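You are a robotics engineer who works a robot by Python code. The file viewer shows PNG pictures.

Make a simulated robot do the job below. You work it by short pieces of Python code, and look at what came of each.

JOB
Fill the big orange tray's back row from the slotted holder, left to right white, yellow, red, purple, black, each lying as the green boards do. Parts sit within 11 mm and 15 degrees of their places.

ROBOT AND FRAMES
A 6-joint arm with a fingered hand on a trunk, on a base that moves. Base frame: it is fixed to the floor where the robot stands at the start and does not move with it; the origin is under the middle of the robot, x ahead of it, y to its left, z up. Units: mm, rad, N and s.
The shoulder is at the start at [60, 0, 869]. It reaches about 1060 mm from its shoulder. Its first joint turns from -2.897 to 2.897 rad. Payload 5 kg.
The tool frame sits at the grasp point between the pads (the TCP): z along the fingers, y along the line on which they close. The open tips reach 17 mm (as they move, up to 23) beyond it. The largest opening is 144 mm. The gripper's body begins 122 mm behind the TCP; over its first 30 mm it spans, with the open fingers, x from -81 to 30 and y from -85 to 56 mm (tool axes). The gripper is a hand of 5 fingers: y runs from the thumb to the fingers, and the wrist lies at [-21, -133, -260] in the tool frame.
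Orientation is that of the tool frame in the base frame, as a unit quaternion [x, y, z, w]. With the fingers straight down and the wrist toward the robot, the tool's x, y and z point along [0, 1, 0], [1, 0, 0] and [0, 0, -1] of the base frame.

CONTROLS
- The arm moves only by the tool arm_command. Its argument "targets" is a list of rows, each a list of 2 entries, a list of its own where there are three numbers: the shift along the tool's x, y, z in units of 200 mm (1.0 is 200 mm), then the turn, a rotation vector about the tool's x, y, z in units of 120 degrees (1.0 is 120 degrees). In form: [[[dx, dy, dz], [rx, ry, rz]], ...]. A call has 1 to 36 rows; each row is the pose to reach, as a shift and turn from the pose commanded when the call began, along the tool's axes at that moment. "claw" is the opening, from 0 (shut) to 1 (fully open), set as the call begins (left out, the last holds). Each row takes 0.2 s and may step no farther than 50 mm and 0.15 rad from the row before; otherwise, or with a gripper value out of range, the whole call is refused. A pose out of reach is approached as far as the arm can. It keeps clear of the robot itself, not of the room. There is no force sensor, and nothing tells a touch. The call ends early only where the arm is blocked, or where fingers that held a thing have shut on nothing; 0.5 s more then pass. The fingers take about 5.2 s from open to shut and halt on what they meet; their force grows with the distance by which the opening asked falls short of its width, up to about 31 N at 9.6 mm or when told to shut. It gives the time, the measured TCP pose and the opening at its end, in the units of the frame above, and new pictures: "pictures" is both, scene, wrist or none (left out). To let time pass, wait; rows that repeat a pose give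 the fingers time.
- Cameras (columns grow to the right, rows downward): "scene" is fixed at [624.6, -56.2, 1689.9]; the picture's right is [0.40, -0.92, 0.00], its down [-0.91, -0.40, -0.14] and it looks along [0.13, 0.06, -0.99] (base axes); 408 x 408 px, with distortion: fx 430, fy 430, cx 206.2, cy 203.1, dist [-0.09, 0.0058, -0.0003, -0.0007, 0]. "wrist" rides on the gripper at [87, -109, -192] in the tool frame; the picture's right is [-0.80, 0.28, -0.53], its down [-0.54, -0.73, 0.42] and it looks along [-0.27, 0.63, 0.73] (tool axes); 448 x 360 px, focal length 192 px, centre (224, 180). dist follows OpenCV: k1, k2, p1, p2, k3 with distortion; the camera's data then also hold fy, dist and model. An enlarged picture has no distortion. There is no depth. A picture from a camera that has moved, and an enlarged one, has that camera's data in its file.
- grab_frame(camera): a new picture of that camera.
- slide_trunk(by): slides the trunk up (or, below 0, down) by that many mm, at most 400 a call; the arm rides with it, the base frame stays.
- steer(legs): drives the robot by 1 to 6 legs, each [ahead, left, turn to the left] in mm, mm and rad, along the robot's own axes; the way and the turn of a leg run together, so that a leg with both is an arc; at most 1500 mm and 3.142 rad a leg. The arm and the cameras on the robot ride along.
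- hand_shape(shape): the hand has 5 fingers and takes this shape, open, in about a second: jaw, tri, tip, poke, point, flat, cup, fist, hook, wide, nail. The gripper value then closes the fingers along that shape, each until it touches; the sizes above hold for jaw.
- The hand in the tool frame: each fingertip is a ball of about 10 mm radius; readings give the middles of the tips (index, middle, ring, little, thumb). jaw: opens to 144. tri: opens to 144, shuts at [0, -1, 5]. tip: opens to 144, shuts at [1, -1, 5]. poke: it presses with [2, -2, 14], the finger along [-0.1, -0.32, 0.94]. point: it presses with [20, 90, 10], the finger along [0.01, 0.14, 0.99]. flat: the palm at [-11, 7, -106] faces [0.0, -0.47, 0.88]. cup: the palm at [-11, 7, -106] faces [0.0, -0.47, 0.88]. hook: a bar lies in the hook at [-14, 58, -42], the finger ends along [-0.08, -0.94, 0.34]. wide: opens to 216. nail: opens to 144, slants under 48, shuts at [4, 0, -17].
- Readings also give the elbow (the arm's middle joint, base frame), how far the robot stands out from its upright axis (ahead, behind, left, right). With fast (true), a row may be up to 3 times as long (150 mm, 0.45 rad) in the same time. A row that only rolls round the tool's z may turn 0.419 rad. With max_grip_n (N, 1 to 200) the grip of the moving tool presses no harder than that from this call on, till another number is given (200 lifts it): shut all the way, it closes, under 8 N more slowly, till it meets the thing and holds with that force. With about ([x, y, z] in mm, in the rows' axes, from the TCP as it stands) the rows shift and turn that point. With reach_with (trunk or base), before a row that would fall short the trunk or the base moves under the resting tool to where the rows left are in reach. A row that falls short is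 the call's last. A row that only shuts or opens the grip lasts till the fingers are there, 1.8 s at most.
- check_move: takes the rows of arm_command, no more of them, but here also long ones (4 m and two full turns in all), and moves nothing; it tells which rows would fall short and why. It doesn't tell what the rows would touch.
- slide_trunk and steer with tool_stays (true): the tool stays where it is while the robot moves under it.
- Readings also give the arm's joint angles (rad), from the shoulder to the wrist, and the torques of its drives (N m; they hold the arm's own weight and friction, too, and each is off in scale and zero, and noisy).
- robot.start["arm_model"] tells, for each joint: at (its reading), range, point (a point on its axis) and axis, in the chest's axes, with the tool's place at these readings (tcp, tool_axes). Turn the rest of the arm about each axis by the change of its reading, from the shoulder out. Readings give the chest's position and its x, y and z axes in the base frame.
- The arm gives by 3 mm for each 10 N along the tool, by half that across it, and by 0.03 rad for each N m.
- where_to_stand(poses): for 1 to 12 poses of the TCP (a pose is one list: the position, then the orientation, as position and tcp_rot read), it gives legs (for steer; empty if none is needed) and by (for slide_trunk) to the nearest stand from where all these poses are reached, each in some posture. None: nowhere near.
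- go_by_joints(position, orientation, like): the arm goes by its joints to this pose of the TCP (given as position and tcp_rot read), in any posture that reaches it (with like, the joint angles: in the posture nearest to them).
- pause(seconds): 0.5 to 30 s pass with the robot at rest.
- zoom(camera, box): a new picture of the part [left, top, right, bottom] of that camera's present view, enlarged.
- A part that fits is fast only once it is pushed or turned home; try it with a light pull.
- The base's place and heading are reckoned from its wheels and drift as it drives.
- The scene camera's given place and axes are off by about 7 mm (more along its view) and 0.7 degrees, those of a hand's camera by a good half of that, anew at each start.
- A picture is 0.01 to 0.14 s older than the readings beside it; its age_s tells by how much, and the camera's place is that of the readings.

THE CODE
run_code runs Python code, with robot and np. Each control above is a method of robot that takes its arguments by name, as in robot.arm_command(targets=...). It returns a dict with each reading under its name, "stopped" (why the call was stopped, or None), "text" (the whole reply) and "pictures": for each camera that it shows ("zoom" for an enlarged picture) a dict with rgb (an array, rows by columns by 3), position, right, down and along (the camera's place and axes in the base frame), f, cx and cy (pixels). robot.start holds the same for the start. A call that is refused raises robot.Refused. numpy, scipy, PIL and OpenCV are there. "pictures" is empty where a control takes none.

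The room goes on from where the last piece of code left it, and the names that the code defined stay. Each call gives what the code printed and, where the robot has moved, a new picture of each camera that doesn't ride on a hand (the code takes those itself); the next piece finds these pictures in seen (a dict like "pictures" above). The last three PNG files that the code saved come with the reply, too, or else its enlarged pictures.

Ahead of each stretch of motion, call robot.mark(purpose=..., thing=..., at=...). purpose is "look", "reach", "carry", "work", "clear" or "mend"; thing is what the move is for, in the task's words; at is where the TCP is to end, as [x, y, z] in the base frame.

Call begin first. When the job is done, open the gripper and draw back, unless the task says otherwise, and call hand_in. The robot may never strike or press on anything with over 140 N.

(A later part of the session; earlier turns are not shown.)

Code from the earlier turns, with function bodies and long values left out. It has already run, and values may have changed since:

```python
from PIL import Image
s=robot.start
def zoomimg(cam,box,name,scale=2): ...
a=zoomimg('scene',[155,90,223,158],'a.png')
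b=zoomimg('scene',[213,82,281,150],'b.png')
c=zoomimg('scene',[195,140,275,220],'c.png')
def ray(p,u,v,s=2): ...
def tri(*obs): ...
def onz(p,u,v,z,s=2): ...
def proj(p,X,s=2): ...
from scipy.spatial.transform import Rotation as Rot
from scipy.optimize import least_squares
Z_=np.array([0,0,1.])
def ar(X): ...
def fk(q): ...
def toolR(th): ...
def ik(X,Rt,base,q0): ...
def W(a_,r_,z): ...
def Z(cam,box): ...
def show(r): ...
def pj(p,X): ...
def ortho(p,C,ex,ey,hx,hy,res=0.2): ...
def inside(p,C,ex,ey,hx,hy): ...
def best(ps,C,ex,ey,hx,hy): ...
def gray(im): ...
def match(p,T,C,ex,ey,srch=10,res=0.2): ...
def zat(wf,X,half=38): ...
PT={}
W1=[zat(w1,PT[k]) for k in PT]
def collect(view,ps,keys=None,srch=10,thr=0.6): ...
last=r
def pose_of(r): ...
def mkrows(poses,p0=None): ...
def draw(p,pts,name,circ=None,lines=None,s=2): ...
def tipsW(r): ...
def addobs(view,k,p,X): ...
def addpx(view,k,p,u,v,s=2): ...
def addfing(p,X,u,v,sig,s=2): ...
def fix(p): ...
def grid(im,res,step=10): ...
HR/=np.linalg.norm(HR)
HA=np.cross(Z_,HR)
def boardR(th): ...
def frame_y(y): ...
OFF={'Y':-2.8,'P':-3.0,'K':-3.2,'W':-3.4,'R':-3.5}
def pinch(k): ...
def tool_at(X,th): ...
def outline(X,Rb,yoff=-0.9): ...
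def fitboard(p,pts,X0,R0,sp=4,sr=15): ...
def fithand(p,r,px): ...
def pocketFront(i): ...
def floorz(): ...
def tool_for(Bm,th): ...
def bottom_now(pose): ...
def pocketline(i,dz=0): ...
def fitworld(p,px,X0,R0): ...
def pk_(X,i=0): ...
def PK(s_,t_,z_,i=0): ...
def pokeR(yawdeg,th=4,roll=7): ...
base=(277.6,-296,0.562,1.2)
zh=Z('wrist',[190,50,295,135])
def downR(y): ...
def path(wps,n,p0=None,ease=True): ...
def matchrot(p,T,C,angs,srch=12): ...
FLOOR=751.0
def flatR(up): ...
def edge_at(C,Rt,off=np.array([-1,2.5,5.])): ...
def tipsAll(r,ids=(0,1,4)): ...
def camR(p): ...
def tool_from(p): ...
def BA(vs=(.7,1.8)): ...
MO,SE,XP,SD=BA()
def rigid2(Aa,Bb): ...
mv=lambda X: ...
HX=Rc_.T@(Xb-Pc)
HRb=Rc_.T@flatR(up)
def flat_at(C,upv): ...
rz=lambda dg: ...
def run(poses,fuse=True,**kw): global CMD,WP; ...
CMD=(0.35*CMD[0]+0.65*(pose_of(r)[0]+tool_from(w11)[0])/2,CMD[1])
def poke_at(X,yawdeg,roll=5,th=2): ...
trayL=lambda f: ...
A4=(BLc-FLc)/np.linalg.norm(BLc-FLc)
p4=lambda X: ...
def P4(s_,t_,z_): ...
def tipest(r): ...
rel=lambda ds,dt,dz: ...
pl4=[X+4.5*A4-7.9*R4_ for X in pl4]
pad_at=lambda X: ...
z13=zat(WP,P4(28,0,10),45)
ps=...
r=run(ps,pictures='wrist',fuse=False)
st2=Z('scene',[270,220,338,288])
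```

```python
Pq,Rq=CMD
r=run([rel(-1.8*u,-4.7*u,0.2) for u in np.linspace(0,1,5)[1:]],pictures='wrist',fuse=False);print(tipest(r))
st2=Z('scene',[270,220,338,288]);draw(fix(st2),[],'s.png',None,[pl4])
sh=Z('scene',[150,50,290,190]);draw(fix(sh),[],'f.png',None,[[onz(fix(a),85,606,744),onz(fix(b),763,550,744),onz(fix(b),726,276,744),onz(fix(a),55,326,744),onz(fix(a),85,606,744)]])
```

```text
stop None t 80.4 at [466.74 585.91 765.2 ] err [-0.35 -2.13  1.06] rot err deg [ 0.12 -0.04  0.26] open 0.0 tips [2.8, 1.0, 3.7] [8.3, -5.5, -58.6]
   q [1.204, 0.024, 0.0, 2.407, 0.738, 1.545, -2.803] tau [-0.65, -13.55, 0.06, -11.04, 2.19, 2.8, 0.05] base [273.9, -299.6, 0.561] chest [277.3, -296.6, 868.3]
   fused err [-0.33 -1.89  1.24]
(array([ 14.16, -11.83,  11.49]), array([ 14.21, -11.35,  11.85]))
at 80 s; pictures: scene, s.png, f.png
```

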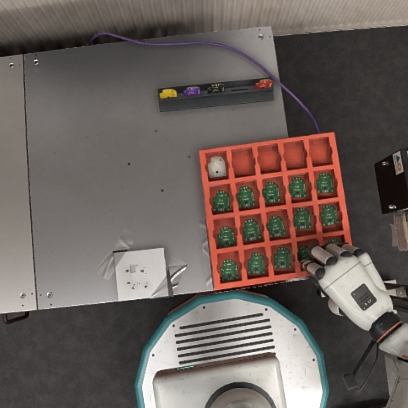

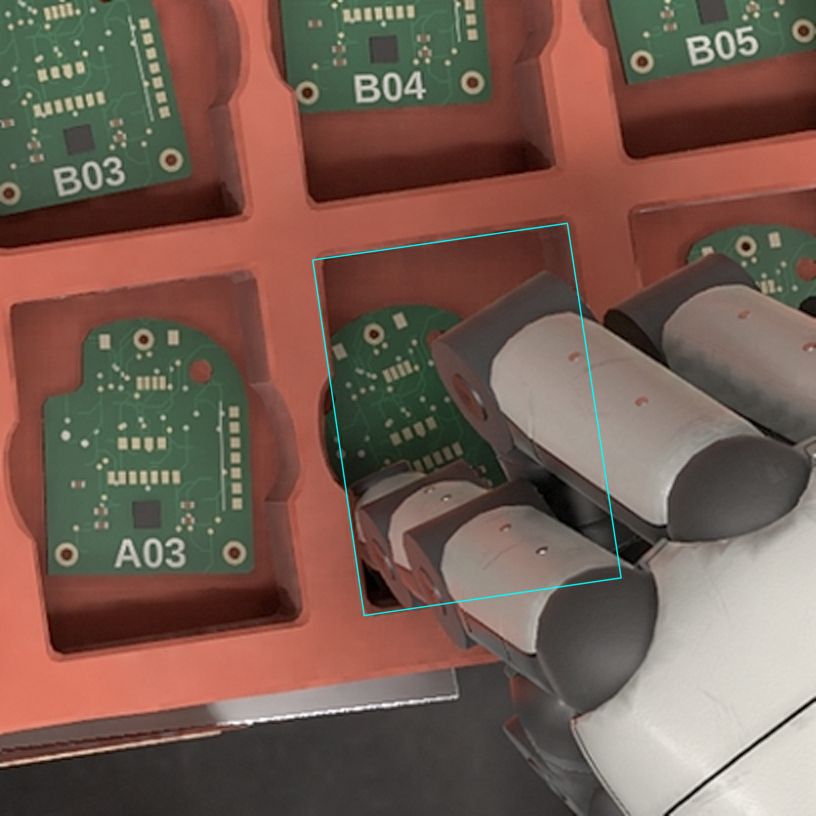

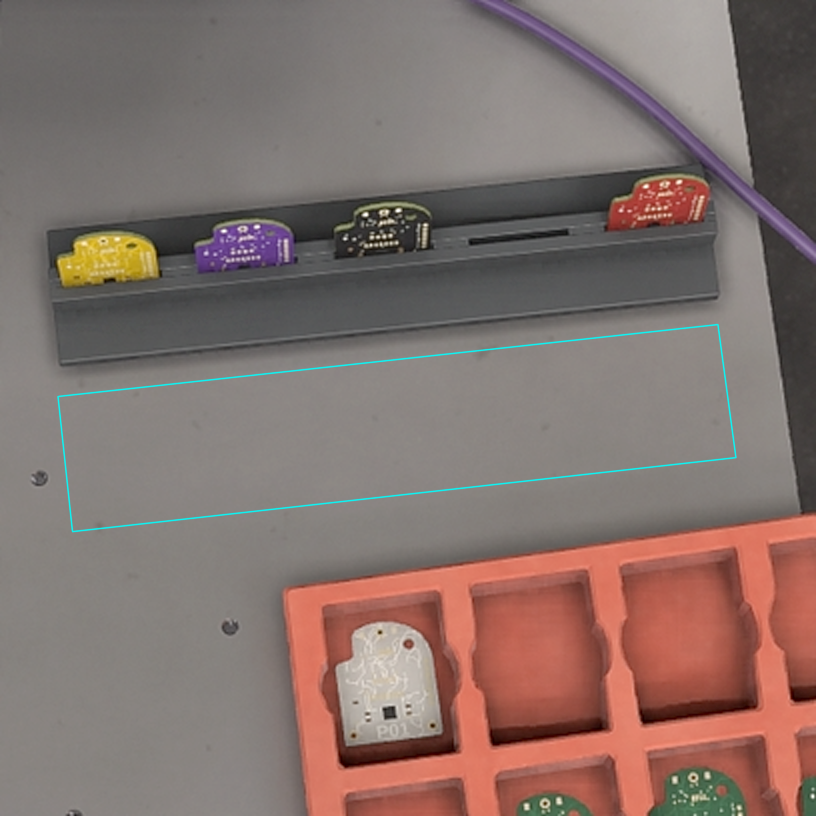

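```python
Pq,Rq=CMD
ps=[rel(1,1,3),rel(9,4,5),rel(21,7,5),rel(27,8.5,2),rel(28,8.6,-0.6)]+[rel(28+4*u,8.6+11.5*u,-0.7) for u in np.linspace(0,1,8)[1:]]
r=run(ps,pictures='wrist',fuse=False);print(tipest(r))
st2=Z('scene',[270,220,338,288]);draw(fix(st2),[],'s.png',None,[pl4])
z13=zat(WP,P4(28,0,10),45);draw(fix(z13),[],'f.png',[(tipsW(r)[0],10)],[pl4])
```

```text
stop None t 83.3 at [498.11 609.94 763.5 ] err [-0.29  0.74  0.06] rot err deg [0.01 0.02 0.16] open 0.0 tips [2.0, 7.3, 5.3] [8.3, -5.5, -58.6]
   q [1.152, 0.11, 0.0, 2.309, 0.784, 1.51, -2.765] tau [-1.0, -17.29, 0.22, -11.03, 2.35, 2.51, 0.0] base [273.9, -299.6, 0.561] chest [277.4, -296.7, 868.3]
   fused err [-0.87  0.06  0.2 ]
(array([52.31,  8.88, 11.19]), array([51.1 ,  7.56, 11.48]))
at 83 s; pictures: scene, s.png, f.png
```

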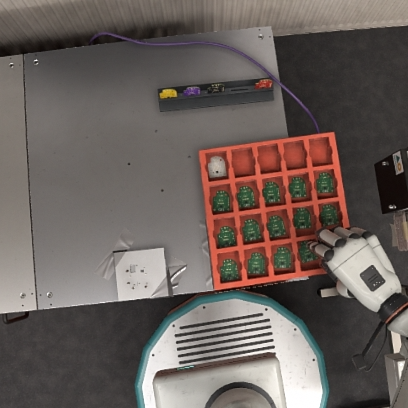

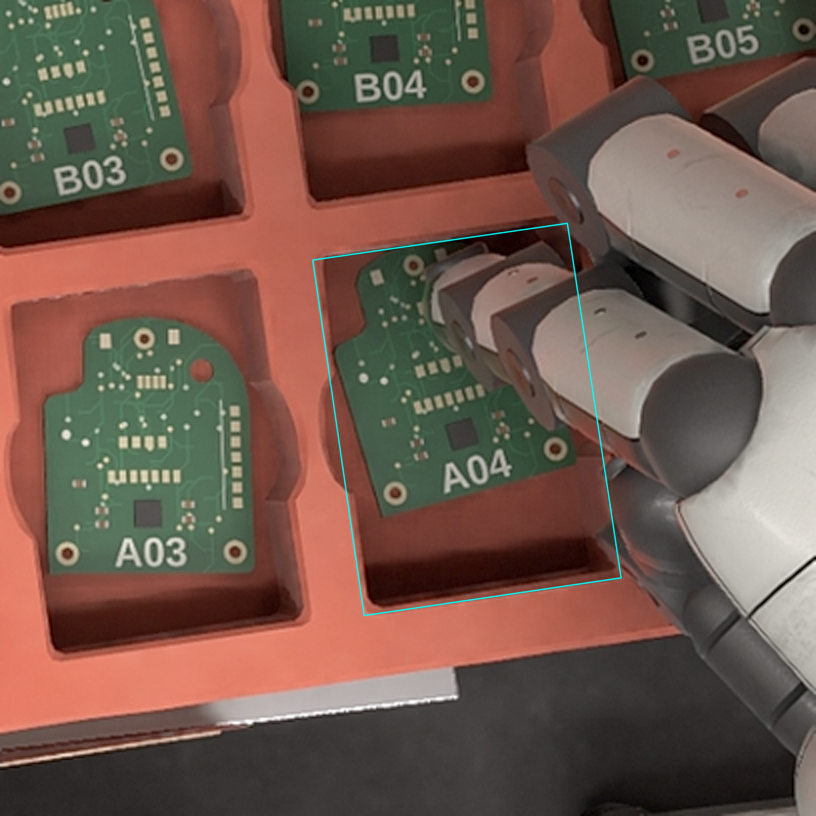

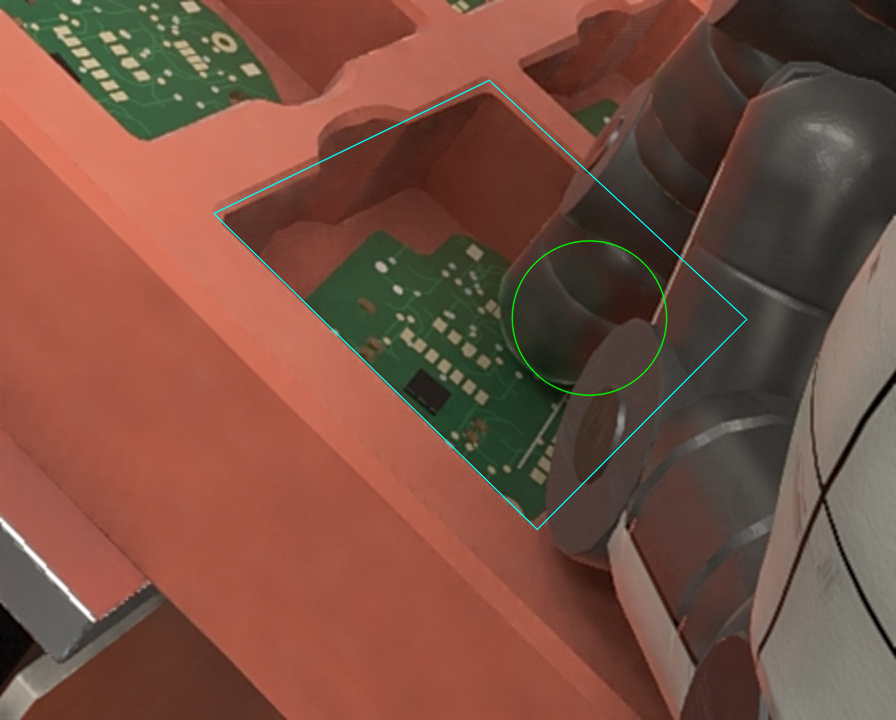

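```python
f13=fix(z13);Pc,Rc_=tool_from(WP)
for dist in (185,195,205):
    c_,d_=ray(f13,603,438);X=c_+d_*dist/(d_@f13['along']);print('thumb IP',Rc_.T@(X-Pc))
H0=[onz(fix(a),85,606,744),onz(fix(b),763,550,744),onz(fix(b),726,276,744),onz(fix(a),55,326,744)]
H1=[onz(fix(sh),*uv,744) for uv in ((61,362),(719,295),(702,162),(47,230))]
print([ar(x) for x in H0],[ar(x) for x in H1]);HRz,HT=rigid2(H0,H1)
print('ridge back top',tri((fix(a),59,412),(fix(zh),98,146)),ar(onz(fix(a),59,412,760.5)),ar(onz(fix(a),66,480,760.5)),ar(onz(fix(sh),50,272,760.5)), ar(tri((fix(sh),52,301),(fix(zh),83,171))[0]),ar(tri((fix(sh),61,362),(fix(zh),7,303))[0]))
Hc0=np.mean(H0,0);Hc1=np.mean(H1,0);print(ar(Hc0),ar(Hc1),ar(XP['K']))
TIP=np.array([3.2,1.0,4.4])
hp=lambda X:poke_at(X,0,roll=3,th=12)
Qs=Hc1+26*HA;Qs[2]=758
print(ik(*hp(Qs),base,[0.1,.5,0,1.3,-.2,1,-.4]),ik(*hp(Qs+70*Z_),base,[0.1,.5,0,1.3,-.2,1,-.4]))
P0,R0=CMD
wps=[(P0+14*Z_-3*A4,R0),(P0+45*Z_+5*A4,R0),poke_at(W(660,545,845),12,roll=3,th=-8),hp(Qs+72*Z_-22*HA),hp(Qs+52*Z_+4*HA)]
ps=path(wps,24);print(robot.check_move(targets=mkrows(ps))['text'])
for P,Rm in ps: print(ar(P+Rm@TIP),end=' ')
```

```text
thumb IP [ 16.11 -31.25 -41.58]
thumb IP [ 12.04 -26.82 -33.22]
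thumb IP [  7.96 -22.38 -24.85]
[array([791.  , 315.14, 744.  ]), array([781.51, 580.56, 744.  ]), array([836.94, 582.9 , 744.  ]), array([846.89, 317.02, 744.  ])] [array([860.64, 320.33, 744.  ]), array([848.83, 585.59, 744.  ]), array([905.17, 588.37, 744.  ]), array([916.23, 322.27, 744.  ])]
angle -0.36425773156624963 res [0.18 0.48 0.46 0.23]
ridge back top (array([823.41, 120.83, 935.46]), [0.3, 0.3]) [824.22 316.44 760.5 ] [810.88 315.94 760.5 ] [891.79 321.97 760.5 ] [880.14 320.96 759.76] [861.93 319.96 740.58]
[814.09 448.91 744.  ] [882.72 454.14 744.  ] [812.87 452.16 779.45]
(array([ 0.15,  0.82,  0.  ,  0.94, -0.19,  1.12, -0.44]), np.float64(1.8921742955833152e-13)) (array([ 0.15,  0.82,  0.  ,  0.77, -0.27,  1.33, -0.49]), np.float64(1.596226095022583e-13))
every row is in reach
fingertips at the last pose, as now bent (base frame): [[1020.0, 92.0, 807.0], [1033.0, 77.0, 880.0], [1042.0, 56.0, 891.0], [1051.0, 40.0, 899.0], [1021.0, 96.0, 873.0]]
[497.22 604.83 767.73] [496.8  604.83 779.5 ] [500.51 605.03 796.54] [506.89 604.9  807.77] [516.81 602.82 815.48] [531.5  598.12 823.05] [550.91 590.76 830.02] [574.41 581.09 836.01] [600.81 569.82 840.68] [628.45 557.99 843.73] [655.32 546.86 844.98] [680.97 536.19 844.85] [707.47 523.91 844.39] [734.28 510.86 843.6 ] [760.79 497.92 842.44] [786.42 485.9  840.94] [810.63 475.43 839.13] [832.95 466.98 837.05] [853.01 460.72 834.8 ] [870.51 456.63 832.49] [885.25 454.41 830.24] [897.3 454.  824.3] [906.58 454.57 815.68] [912.7  455.08 810.  ]
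at 83 s; pictures: scene
```

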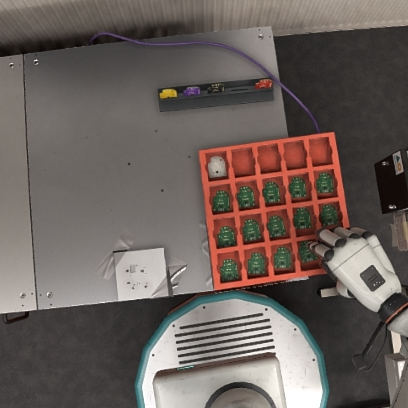

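```python
P0,R0=CMD
robot.mark(purpose='clear',thing='green board',at=W(690,530,865).round().tolist())
ps=path([(P0+14*Z_-3*A4,R0),(P0+45*Z_+5*A4,R0),(W(690,530,865),rz(5)@boardR(0))],17)
r=run(ps)
assert r['stopped'] is None and r['position'][2]>858
RB1=Hc1+3.5*HA   # back face of the ridge, middle
Rh=boardR(4)
FT=np.array([-1,30,6.3])
fing_at=lambda X,z:(np.r_[X[:2],z]-Rh@FT,Rh)
robot.mark(purpose='mend',thing='slotted holder',at=fing_at(RB1+20*HA,758)[0].round().tolist())
r=robot.hand_shape(shape='tri')
r=run(path([fing_at(RB1+5*HA,848),fing_at(RB1+22*HA,818)],17),claw=40/144,max_grip_n=10,pictures='wrist');print(r['fingertips'])
zz=zat(WP,np.r_[RB1[:2],790],70);draw(fix(zz),[np.r_[t[:2],758] for t in tipsAll(r)],'f.png',[(t,10) for t in tipsAll(r)],[H1+H1[:1],[np.r_[(RB1+k*HRz@HR)[:2],760.3] for k in (-132,132)]])
draw(fix(WP),[],'w.png')
```

```text
stop None t 88.0 at [689.33 530.44 866.8 ] err [-0.67  0.44  1.8 ] rot err deg [-0.11 -0.2   0.14] open 0.0 tips [2.7, -0.3, 3.7] [8.3, -5.5, -58.6]
   q [0.382, 0.016, 0.0, 1.885, 0.197, 0.787, -0.869] tau [-1.02, -20.52, 0.47, -17.23, 1.14, -1.35, 0.13] base [273.9, -299.6, 0.561] chest [277.6, -296.1, 868.3]
   fused err [-0.97  0.54  0.91]
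stop None t 93.1 at [880.47 449.71 826.1 ] err [ 1.71 -3.3  -0.28] rot err deg [0.17 0.1  0.01] open 40.7 tips [11.7, 30.5, 5.4] [0.9, -31.3, 3.5]
   q [0.126, 0.55, 0.0, 1.248, -0.171, 0.899, -0.353] tau [-0.8, -34.52, 0.6, -17.23, 0.46, -1.81, 0.12] base [273.9, -299.6, 0.561] chest [278.4, -296.7, 868.2]
   fused err [ 1.48 -2.82 -0.18]
[[11.7, 30.5, 5.4], [-11.9, 30.0, 5.6], [-34.7, -10.3, -78.1], [-52.0, -10.8, -87.4], [0.9, -31.3, 3.5]]
at 93 s; pictures: scene, f.png, w.png
```

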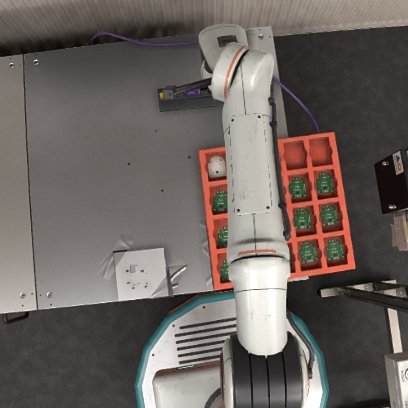

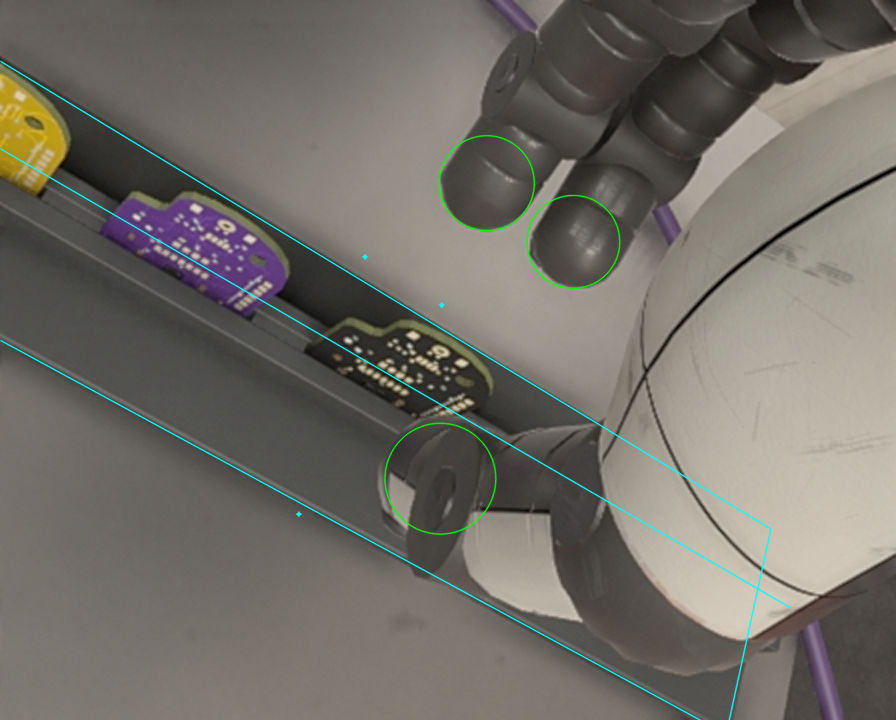

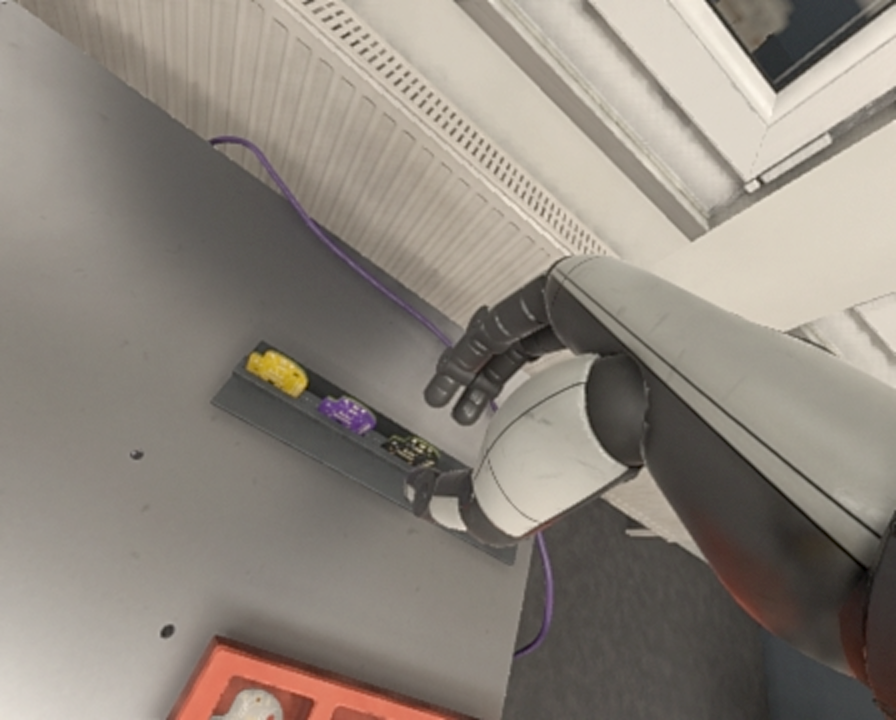

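```python
FT=np.array([0,24.5,5.6]);Rh=boardR(5)
RB1=W(887.8,454.3,0);RB0=W(819.4,449.1,0)
ps=path([fing_at(RB1+17*HA,790),fing_at(RB1+16*HA,766),fing_at(RB1+13*HA,758.5)],7)
r=run(ps,claw=29/144,pictures='wrist');print(r['fingertips'],[ar(t) for t in tipsAll(r)])
assert r['stopped'] is None and abs(r['opening']-29)<3
robot.mark(purpose='mend',thing='slotted holder',at=fing_at(RB0+9*HA,758)[0].round().tolist())
r=run(path([fing_at(RB0+9*HA,758)],14),pictures='wrist');print(r['fingertips'],[ar(t) for t in tipsAll(r)])
sh2=Z('scene',[150,50,290,190]);draw(fix(sh2),[],'s.png',None,[H0+H0[:1]])
zz=zat(WP,np.r_[RB0[:2],770]-45*HR,85);draw(fix(zz),[],'f.png',[(t,10) for t in tipsAll(r)],[H0+H0[:1]])
```

```text
stop None t 94.8 at [874.93 452.06 765.4 ] err [-1.96 -1.89 -0.81] rot err deg [-0.05  0.31  0.  ] open 29.0 tips [11.6, 24.1, 5.0] [-0.2, -26.2, 4.0]
   q [0.131, 0.583, 0.0, 1.34, -0.119, 0.768, -0.335] tau [-1.09, -33.59, 0.26, -16.89, 0.28, -1.57, 0.09] base [273.9, -299.6, 0.561] chest [278.3, -296.7, 868.3]
   fused err [-2.54 -1.43 -0.63]
[[11.6, 24.1, 5.0], [-11.7, 24.1, 5.7], [-35.4, -10.5, -79.0], [-52.3, -11.0, -87.6], [-0.2, -26.2, 4.0]] [array([898.86, 441.18, 758.4 ]), array([898.06, 464.47, 757.58]), array([848.49, 451.41, 763.67])]
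stop None t 98.4 at [805.31 450.45 765.7 ] err [ 0.82  1.82 -0.01] rot err deg [-0.11  0.21  0.  ] open 28.8 tips [12.4, 24.4, 5.7] [-0.2, -26.2, 4.0]
   q [0.141, 0.391, 0.0, 1.632, -0.066, 0.651, -0.333] tau [-1.03, -27.75, -0.08, -15.18, 0.15, -0.94, -0.03] base [273.9, -299.6, 0.561] chest [278.2, -296.8, 868.3]
   fused err [1.04 1.48 0.09]
[[12.4, 24.4, 5.7], [-11.6, 25.7, 5.7], [-34.3, -10.6, -78.7], [-52.3, -11.0, -87.6], [-0.2, -26.2, 4.0]] [array([829.52, 438.79, 757.98]), array([830.05, 462.82, 757.79]), array([778.87, 449.8 , 763.95])]
at 100 s; pictures: scene, s.png, f.png
```

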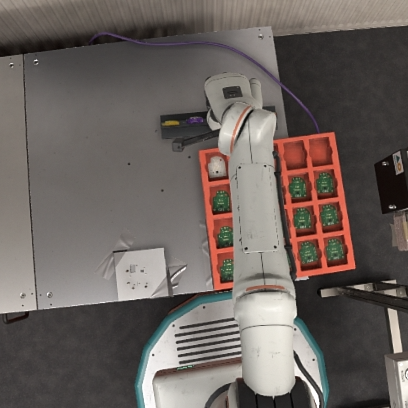

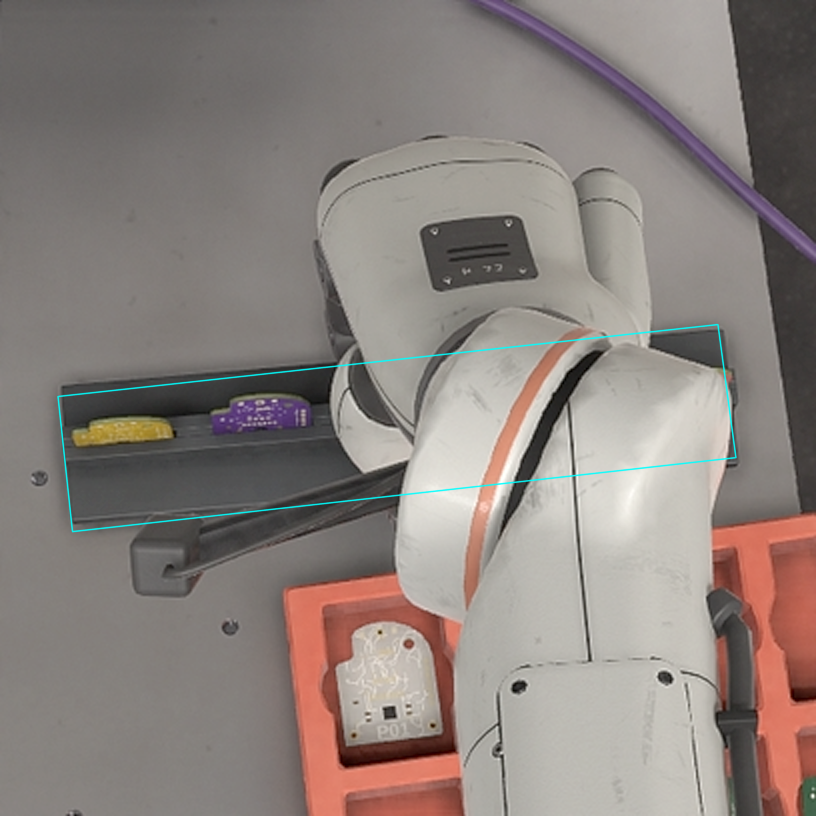

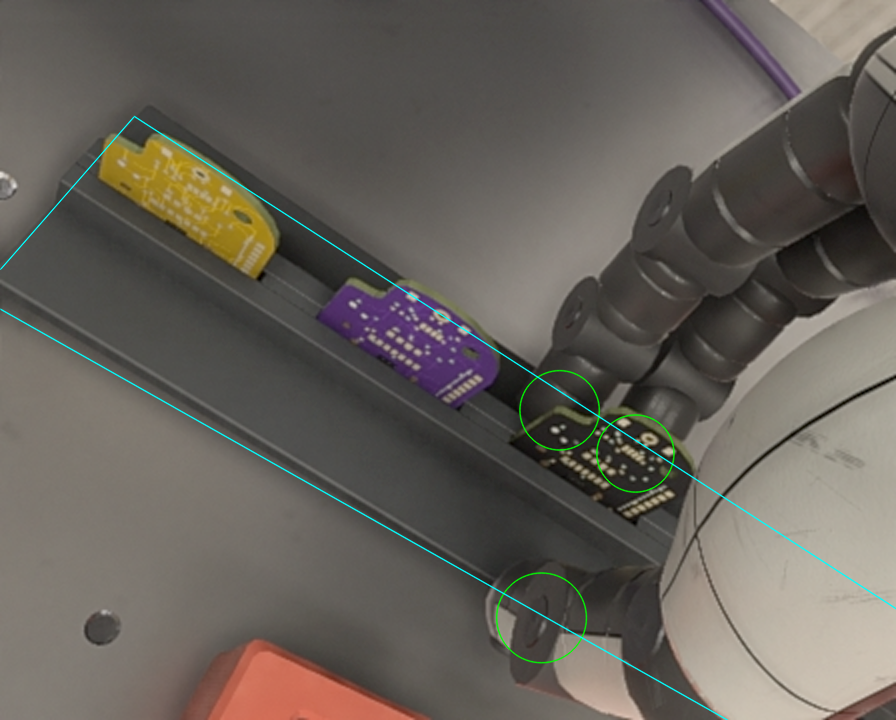

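```python
XP0={k:XP[k].copy() for k in 'YPKWR'}
PATCH=[(0,3.5,6,3.4),(-12.5,-13,4,4),(0,-17,7,5),(14.5,-17,3,6),(0,-4,5,3),(-11,-21.5,4,3)]
TB={}
for k in 'YPKR':
    p=fix(best(W1,PT[k],HR,-Z_,20,20));X=pinch(k)
    Tg=ortho(fix(c),onz(fix(c),513,480,752.8),HR,-HA,3,3)
    Y,sc=match(p,Tg,X+0.1*HR+4.95*Z_-0.9*HA,HR,-Z_,3);X=Y-0.1*HR-4.95*Z_;print(k,ar(X+0.9*HA-pinch(k)),sc)
    TB[k]=[ortho(p,X+u*HR+v*Z_,HR,-Z_,hx,hy) for u,v,hx,hy in PATCH]
def autofit(k,views,X,Rb,sp=(6,6,6),sr=(8,3,3),use=None,thr=0.6,verbose=True):
    X0,R0=X.copy(),Rb.copy()
    mk=lambda x:(X0+R0@x[:3],R0@Rot.from_rotvec(np.radians(x[3:])).as_matrix())
    for it,sr_ in enumerate((8,4,2.4,2)):
        ob=[]
        for vi,p in enumerate(views):
            for j,((u,v,hx,hy),T) in enumerate(zip(PATCH,TB[k])):
                if use and j not in use: continue
                L=np.array([-u,-0.9,-v]);Y,sc=match(p,T,X+Rb@L,-Rb[:,0],Rb[:,2],sr_)
                if Y is not None and sc>thr-0.15*(it==0): ob.append((vi,L,Y,sc,j))
        def f(x):
            Xn,Rn=mk(x[:6]);res=[]
            for vi,L,Y,sc,j in ob:
                C=views[vi]['position'];d_=(Y-C)/np.linalg.norm(Y-C);e_=Xn+Rn@L-Y+x[6+3*vi:9+3*vi];res+=list((e_-d_*(e_@d_))/0.15)
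            return np.r_[res,x[:3]/sp,x[3:6]/sr,x[6:]/0.8]
        o=least_squares(f,np.zeros(6+3*len(views)),loss='soft_l1');X,Rb=mk(o.x[:6])
    if verbose: print(k,'n',[(o_[0],o_[4],round(o_[3],2)) for o_ in ob],'cost',round(o.cost,1),'\n  at',ar(X),'rot(pitch,roll,yaw)',np.degrees(Rot.from_matrix(boardR(0).T@Rb).as_rotvec()),'view shifts',o.x[6:])
    return X,Rb
H2=[onz(fix(sh2),74,521,744),onz(fix(sh2),736,464,744),onz(fix(sh2),720,330,744),onz(fix(sh2),61,386,744)];HRz,HT=rigid2(H0,H2)
hm=lambda X:HRz@X+HT
vY=[fix(zat(WP,hm(pinch('Y'))-10*Z_,30))];vP=[fix(zat(WP,hm(pinch('P'))-10*Z_,30))];vK=[fix(zat(WP,hm(pinch('K'))-10*Z_,30))]
XY,RY=autofit('Y',vY,hm(pinch('Y'))-3*HA,HRz@boardR(-4),sp=(2,5,0.3))
XPp,RPp=autofit('P',vP,hm(pinch('P')),HRz@boardR(0),sp=(2,5,0.3))
XK,RK=autofit('K',vK,hm(pinch('K')),HRz@boardR(0),sp=(2,5,0.3))
draw(fix(zz),[],'f.png',None,[outline(XY,RY),outline(XPp,RPp),outline(XK,RK)])
```

```text
Y [-0.02  0.74 -0.1 ] 0.6295674443244934
P [-0.02  0.52 -0.23] 0.945462703704834
K [-0.01  0.44 -0.26] 0.9218279123306274
R [-0.02  0.59 -0.13] 0.9469347596168518
angle -1.4176952911442702 res [0.98 0.37 0.85 0.19]
Y n [(0, 0, 0.97), (0, 1, 0.98), (0, 2, 0.94), (0, 3, 0.89), (0, 4, 0.97), (0, 5, 0.69)] cost 1.0 
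  at [818.19 340.49 783.93] rot(pitch,roll,yaw) [-5.6  -0.16  1.43] view shifts [-0.09  0.15  0.34]
P n [(0, 0, 0.95), (0, 1, 0.97), (0, 2, 0.97), (0, 3, 0.94), (0, 4, 0.96), (0, 5, 0.92)] cost 0.8 
  at [818.44 394.86 783.66] rot(pitch,roll,yaw) [ 0.09 -0.13  2.21] view shifts [-0.05  0.14  0.25]
K n [(0, 0, 0.93), (0, 1, 0.97), (0, 2, 0.96), (0, 3, 0.94), (0, 4, 0.96), (0, 5, 0.92)] cost 1.0 
  at [818.19 449.48 783.48] rot(pitch,roll,yaw) [ 5.96 -0.03  1.6 ] view shifts [0.02 0.12 0.23]
at 104 s; pictures: f.png
```

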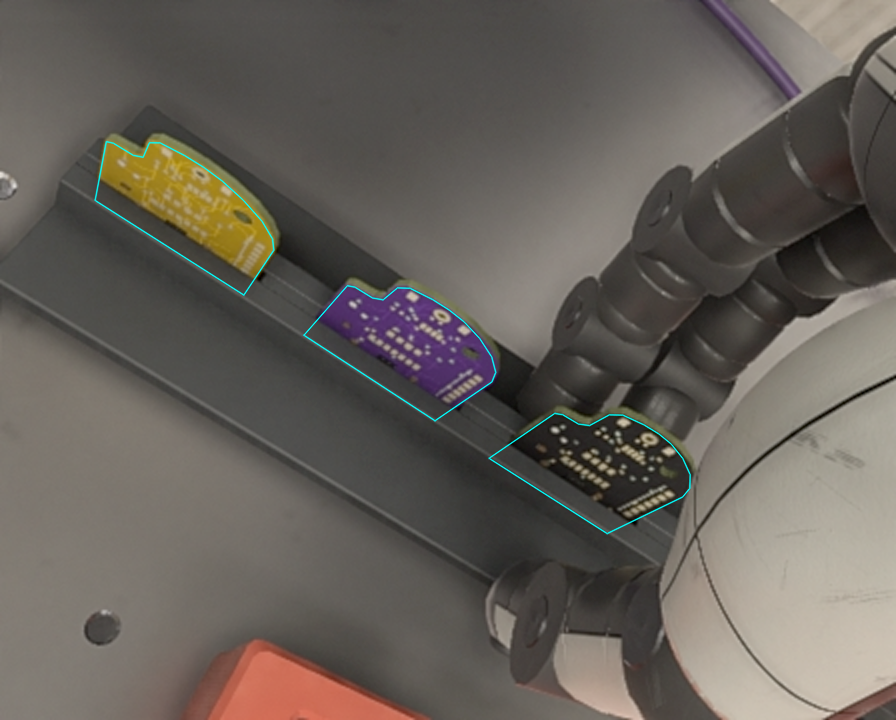

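```python
for k in 'YPKR': OFF[k]+=0.5
G=frame_y([0,21.5,1.4]);GP=np.array([1.3,0.3,-2.0])
def grip_at(X,th=0):
    Rt=HRz@boardR(th)@G.T;return X-Rt@GP,Rt
XYs,_=autofit('Y',vY+[fix(Z('scene',[145,90,213,158]))],XY,RY,sp=(2,5,0.3),thr=0.7)
gY=hm(pinch('Y'));print(ar(gY));gY=(gY+XYs+3.0*HA)/2
P0,R0=CMD
robot.mark(purpose='reach',thing='yellow board',at=grip_at(gY)[0].round().tolist())
wps=[(P0+7*HA+6*Z_,R0),(P0+11*HA+30*Z_-3*HR,R0),grip_at(gY+75*HR+36*Z_),grip_at(gY+14*HR+35*Z_),grip_at(gY+18*Z_),grip_at(gY)]
ps=path(wps,17)
r=run(ps,pictures='wrist');print(r['fingertips'])
def tips_in(r,X,Rb):
    Pc,Rc_=tool_from(WP);print('tips in board',[Rb.T@(Pc+Rc_@r['fingertips'][i]-X) for i in (0,1,4)])
zz=fix(zat(WP,gY-10*Z_,34));tips_in(r,XYs,RY)
draw(zz,[],'f.png',[(t,10) for t in tipsAll(r)],[outline(XYs,RY)])
```

```text
Y n [(0, 0, 0.96), (0, 1, 0.97), (0, 2, 0.92), (0, 3, 0.88), (0, 4, 0.97), (1, 0, 0.83), (1, 1, 0.8), (1, 2, 0.85), (1, 3, 0.8), (1, 4, 0.88)] cost 0.9 
  at [817.92 340.66 783.96] rot(pitch,roll,yaw) [-5.86 -0.18  1.71] view shifts [-0.03  0.37  0.45  0.   -0.43 -0.03]
[820.73 342.31 783.87]
stop None t 112.1 at [819.57 342.97 781.4 ] err [-1.01  0.15 -0.5 ] rot err deg [ 0.25  0.22 -0.22] open 29.3 tips [11.9, 24.2, 5.0] [-0.2, -26.2, 4.0]
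   q [-0.065, 0.325, 0.0, 1.735, -0.337, 0.447, 0.194] tau [-0.61, -28.82, 0.33, -16.88, -0.02, -2.21, 0.09] base [273.9, -299.6, 0.561] chest [278.0, -296.5, 868.2]
   fused err [-1.03 -0.36 -1.18]
[[11.9, 24.2, 5.0], [-13.0, 25.3, 4.8], [-34.3, -10.6, -78.7], [-52.3, -11.0, -87.6], [-0.2, -26.2, 4.0]]
tips in board [array([10.76, 25.25,  9.93]), array([-14.13,  26.42,   9.84]), array([ -1.46, -25.05,   7.1 ])]
at 112 s; pictures: scene, f.png
```

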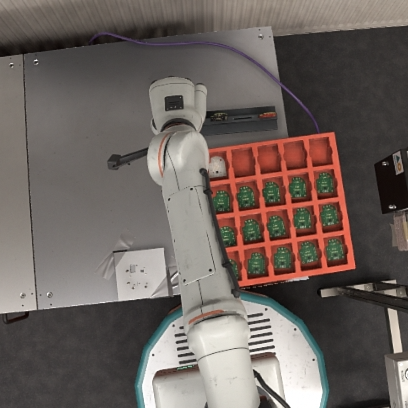

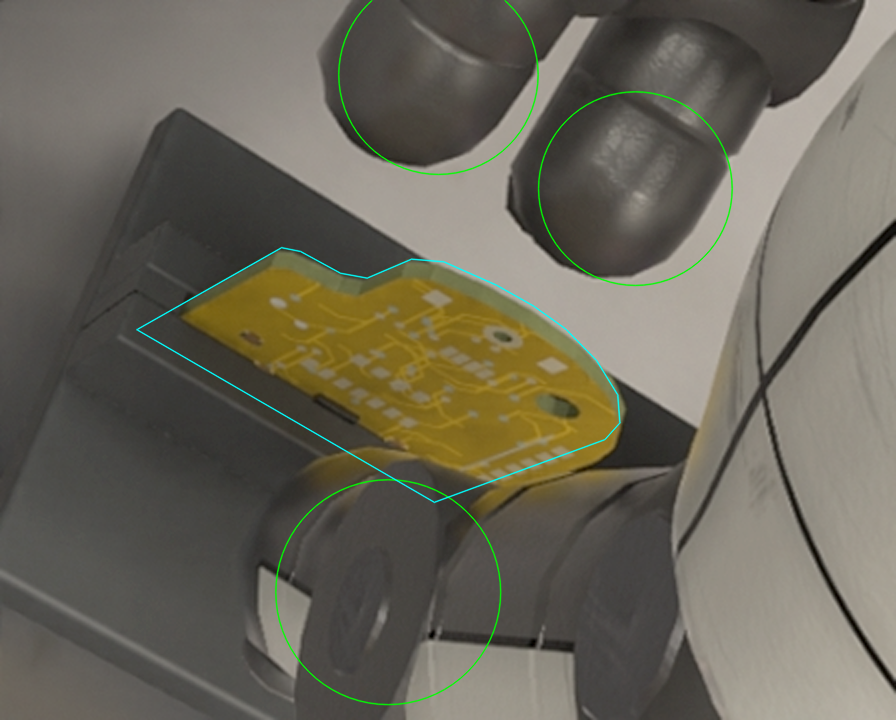

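```python
pg=(CMD[0]+0.5*Z_-0.5*HR,CMD[1])
r=run([pg]*6,claw=0,max_grip_n=3,pictures='wrist');print(r['fingertips'])
def inhand(k,r,name='f.png',X0=None,R0=None,**kw):
    global HX,HRb
    wp=robot.grab_frame(camera='wrist')['pictures']['wrist'];Pc,Rc_=tool_from(wp)
    p=fix(zat(wp,Pc+Rc_@[0,0,10],30));Pc,Rc_=tool_from(robot.grab_frame(camera='wrist')['pictures']['wrist'])
    X,Rb=autofit(k,[p],Pc+Rc_@(GP if X0 is None else X0),Rc_@(G if R0 is None else R0),sp=(2,1.5,1.5),sr=(6,4,4),**kw)
    HX,HRb=Rc_.T@(X-Pc),Rc_.T@Rb;print('in hand',HX,np.degrees(Rot.from_matrix(HRb).as_rotvec()),'tips in board',[HRb.T@(r['fingertips'][i]-HX) for i in (0,1,4)])
    draw(p,[Pc+Rc_@r['fingertips'][i] for i in (0,1,4)],name,None,[outline(X,Rb)]);return p
p_=inhand('Y',r)
r=robot.pause(seconds=3);print(r['time'],r['opening'],r['fingertips'])
p_=inhand('Y',r,'f2.png')
```

```text
stop None t 114.7 at [821.09 342.6  782.4 ] err [1.16 0.51 0.77] rot err deg [ 0.07 -0.08 -0.23] open 0.0 tips [12.5, 7.9, 6.5] [0.3, -11.8, 4.1]
   q [-0.065, 0.325, 0.0, 1.733, -0.333, 0.449, 0.188] tau [-0.93, -27.66, 0.22, -16.12, -0.09, -2.04, 0.03] base [273.9, -299.6, 0.561] chest [278.0, -296.6, 868.2]
   fused err [0.7  0.7  1.04]
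[[12.5, 7.9, 6.5], [-12.7, 7.4, 5.9], [-35.3, -9.0, -86.7], [-51.3, -9.8, -93.9], [0.3, -11.8, 4.1]]
Y n [(0, 1, 0.96), (0, 5, 0.77)] cost 0.0 
  at [820.46 341.35 784.91] rot(pitch,roll,yaw) [ 0.28 -0.04  1.34] view shifts [-0.02  0.05 -0.01]
in hand [ 1.64  0.33 -1.95] [ 3.82 -0.07  0.09] tips in board [array([10.88,  8.1 ,  7.91]), array([-14.32,   7.6 ,   7.38]), array([ -1.35, -11.7 ,   6.84])]
117.7 0.0 [[12.5, 7.9, 6.5], [-12.7, 7.4, 5.9], [-35.6, -8.9, -86.8], [-51.3, -9.8, -93.9], [0.3, -11.8, 4.1]]
Y n [(0, 1, 0.96), (0, 5, 0.76)] cost 0.0 
  at [820.48 341.32 784.92] rot(pitch,roll,yaw) [ 0.31 -0.31  1.39] view shifts [-0.01  0.06 -0.01]
in hand [ 1.67  0.36 -1.95] [ 3.84 -0.33  0.13] tips in board [array([10.89,  8.07,  7.87]), array([-14.31,   7.59,   7.45]), array([ -1.36, -11.72,   6.86])]
at 118 s; pictures: scene, f.png, f2.png
```

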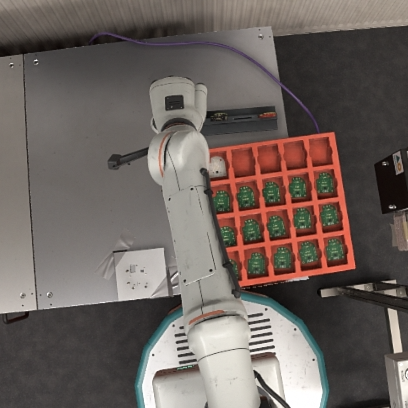

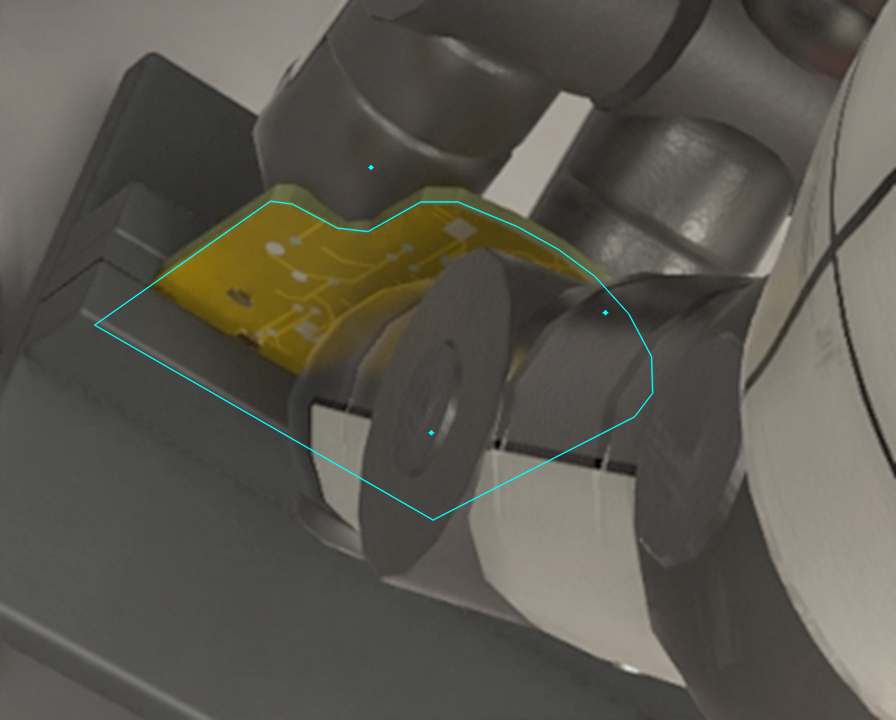

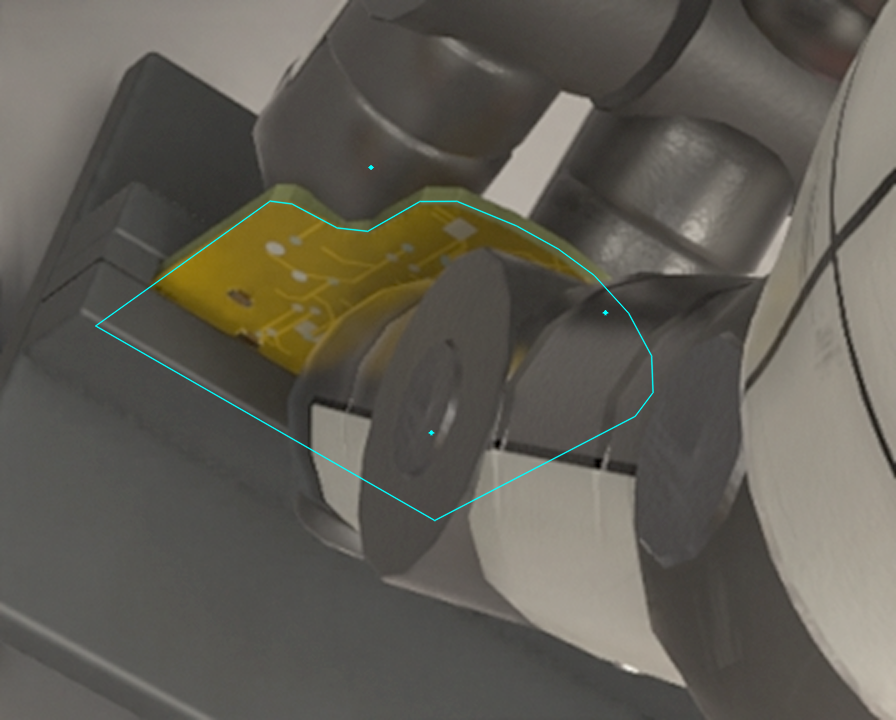

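```python
sp1=Z('scene',[222,128,290,196]);sp2=Z('scene',[272,120,340,188])
robot.mark(purpose='carry',thing='yellow board',at=W(697,488,790).round().tolist())
P0,R0=CMD
r=run([(P0+dz*Z_,R0) for dz in (3,8,15,23,32,40,45)],pictures='wrist');print(r['fingertips'])
p_=inhand('Y',r,X0=HX,R0=HRb)
row=[]
for i in range(1,5):
    C=pocketFront(i)+32.25*HA;p=best([fix(sp1),fix(sp2)],C,HR,-HA,15,25);row.append(grid(ortho(p,C,HR,-HA,29,40,0.2),0.2))
Image.fromarray(np.hstack(row)).save('o.png');print(row[0].shape)
```

```text
stop None t 119.4 at [820.32 342.13 827.2 ] err [-0.06 -0.41 -0.11] rot err deg [ 0.07 -0.08 -0.23] open 0.0 tips [12.5, 7.9, 6.5] [0.3, -11.8, 4.1]
   q [-0.066, 0.279, 0.0, 1.679, -0.325, 0.56, 0.117] tau [-0.76, -27.26, 0.25, -17.61, -0.03, -2.11, 0.03] base [273.9, -299.6, 0.561] chest [277.9, -296.6, 868.2]
   fused err [-0.74 -0.11  0.09]
[[12.5, 7.9, 6.5], [-12.7, 7.4, 5.9], [-35.6, -8.9, -86.8], [-51.3, -9.8, -93.9], [0.3, -11.8, 4.1]]
Y n [(0, 1, 0.95), (0, 5, 0.81)] cost 0.0 
  at [819.23 341.02 829.52] rot(pitch,roll,yaw) [-0.19 -0.1   1.14] view shifts [-0.01 -0.   -0.01]
in hand [ 1.71  0.31 -1.91] [ 3.42 -0.06  0.02] tips in board [array([10.8 ,  8.08,  7.93]), array([-14.4 ,   7.55,   7.39]), array([ -1.41, -11.73,   6.73])]
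(401, 291, 3)
at 119 s; pictures: scene, f.png, o.png
```

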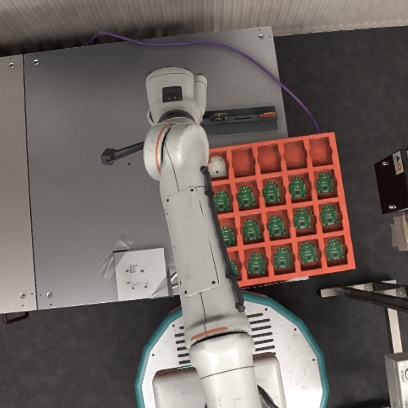

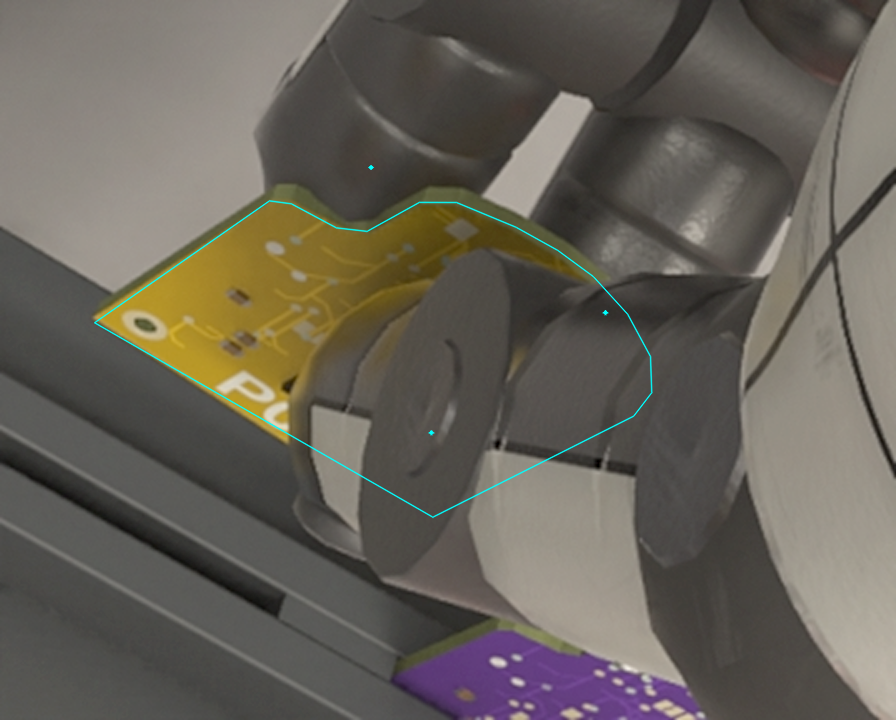

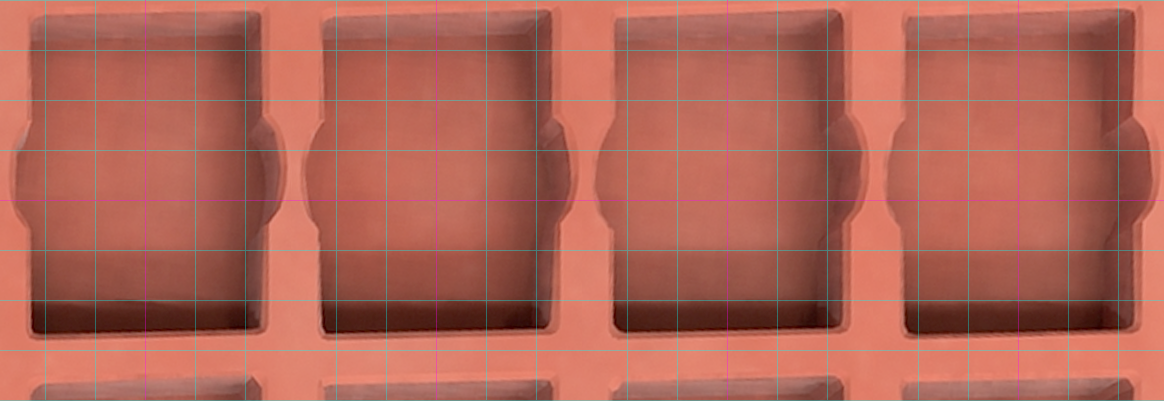

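```python
SH=5.2*HA+0.35*HR
def PK(s_,t_,z_,i):
    X=pocketFront(i)+SH+s_*HA+t_*HR;X[2]=FLOOR+z_;return X
def pk_(X,i):
    d_=X-pocketFront(i)-SH;return np.array([d_@HA,d_@HR,X[2]-FLOOR])
pline=lambda i,dz=0:[X+SH for X in pocketline(i,dz)]
TH=26;i_=1
HX=np.array([1.7,0.2,-1.3]);HRb=Rot.from_euler('x',3.2,degrees=True).as_matrix()
B0=bottom_now(CMD);B1=PK(9,-1,27,i_);print(ar(B0),ar(B1))
wps=[tool_for(B0-45*HA+14*HR+6*Z_,7),tool_for(B1+16*HA-22*HR+15*Z_,TH-3),tool_for(B1,TH)]
ps=path(wps,13)
robot.mark(purpose='carry',thing='yellow board',at=(wps[-1][0]-25*Z_).round().tolist())
r=run(ps,pictures='wrist');print(r['fingertips'])
def lookp(i,name='f.png',held=True,half=42):
    wp=robot.grab_frame(camera='wrist')['pictures']['wrist'];Pc,Rc_=tool_from(wp)
    p=fix(zat(wp,PK(30,0,15,i),half))
    draw(p,[Pc+Rc_@last['fingertips'][j] for j in (0,1,4)],name,None,[pline(i)]+([outline(Pc+Rc_@HX,Rc_@HRb)] if held else []))
    print('tips',[pk_(Pc+Rc_@last['fingertips'][j],i) for j in (0,1,4)],'bottom',pk_(bottom_now((Pc,Rc_)),i),pk_(bottom_now(pose_of(last)),i));return p
pp=lookp(i_)
```

```text
[820.46 340.8  790.38] [683.63 485.54 778.  ]
stop None t 122.5 at [700.22 485.86 811.6 ] err [ 0.56 -1.88  0.3 ] rot err deg [ 0.22 -0.31  0.  ] open 0.0 tips [12.5, 7.9, 6.5] [0.3, -11.8, 4.1]
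   q [0.213, 0.312, 0.0, 1.573, -0.283, 1.192, -0.518] tau [-1.37, -27.18, 0.33, -16.45, 0.32, -0.81, 0.08] base [273.9, -299.6, 0.561] chest [278.1, -296.9, 868.2]
   fused err [ 0.72 -1.23  0.89]
[[12.5, 7.9, 6.5], [-12.7, 7.4, 5.9], [-35.6, -8.9, -86.8], [-51.3, -9.8, -93.9], [0.3, -11.8, 4.1]]
tips [array([ 30.65, -12.39,  52.7 ]), array([30.54, 12.8 , 53.51]), array([13.5 , -0.14, 62.62])] bottom [ 9.78 -1.43 28.52] [ 9.36 -2.7  27.35]
at 123 s; pictures: scene, f.png
```

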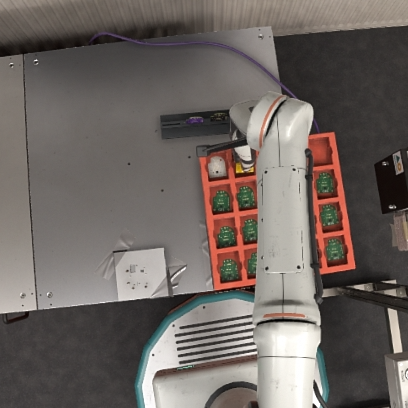

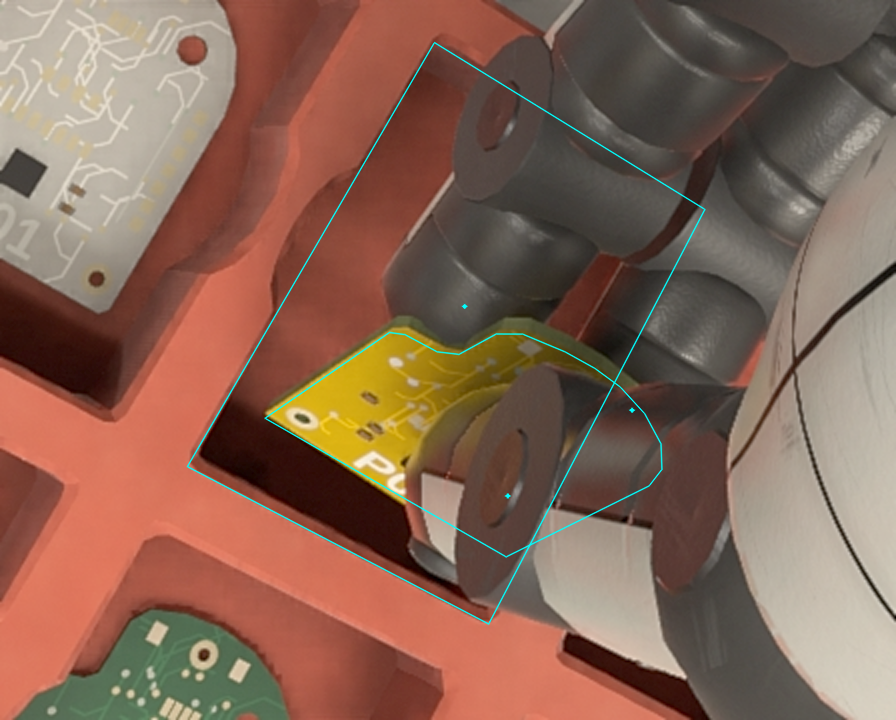

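```python
r=run(path([tool_for(PK(8,-1,14,i_),TH),tool_for(PK(6,-1,1.5,i_),TH)],6),pictures='wrist');print(r['fingertips'])
pp=lookp(i_)
def scn(i,name='s.png'):
    u,v=pj(fix(s['pictures']['scene']),PK(30,0,10,i));p=fix(Z('scene',[u-34,v-34,u+34,v+34]));draw(p,[],name,None,[pline(i)]);return p
sp=scn(i_)
```

```text
stop None t 124.1 at [695.86 490.69 785.2 ] err [-0.81  3.04 -0.6 ] rot err deg [ 0.22 -0.31  0.  ] open 0.0 tips [12.5, 7.9, 6.5] [0.3, -11.8, 4.1]
   q [0.218, 0.319, 0.0, 1.627, -0.255, 1.117, -0.503] tau [-0.94, -27.87, -0.12, -15.9, 0.49, -0.9, 0.02] base [273.9, -299.6, 0.561] chest [278.1, -296.9, 868.2]
   fused err [-1.    1.99 -0.49]
[[12.5, 7.9, 6.5], [-12.7, 7.4, 5.9], [-35.6, -8.9, -86.8], [-51.3, -9.8, -93.9], [0.3, -11.8, 4.1]]
tips [array([ 25.64, -10.8 ,  25.3 ]), array([25.5 , 14.39, 26.14]), array([ 8.49,  1.42, 35.26])] bottom [4.72 0.15 1.17] [5.15 2.27 0.95]
at 124 s; pictures: scene, f.png, s.png
```

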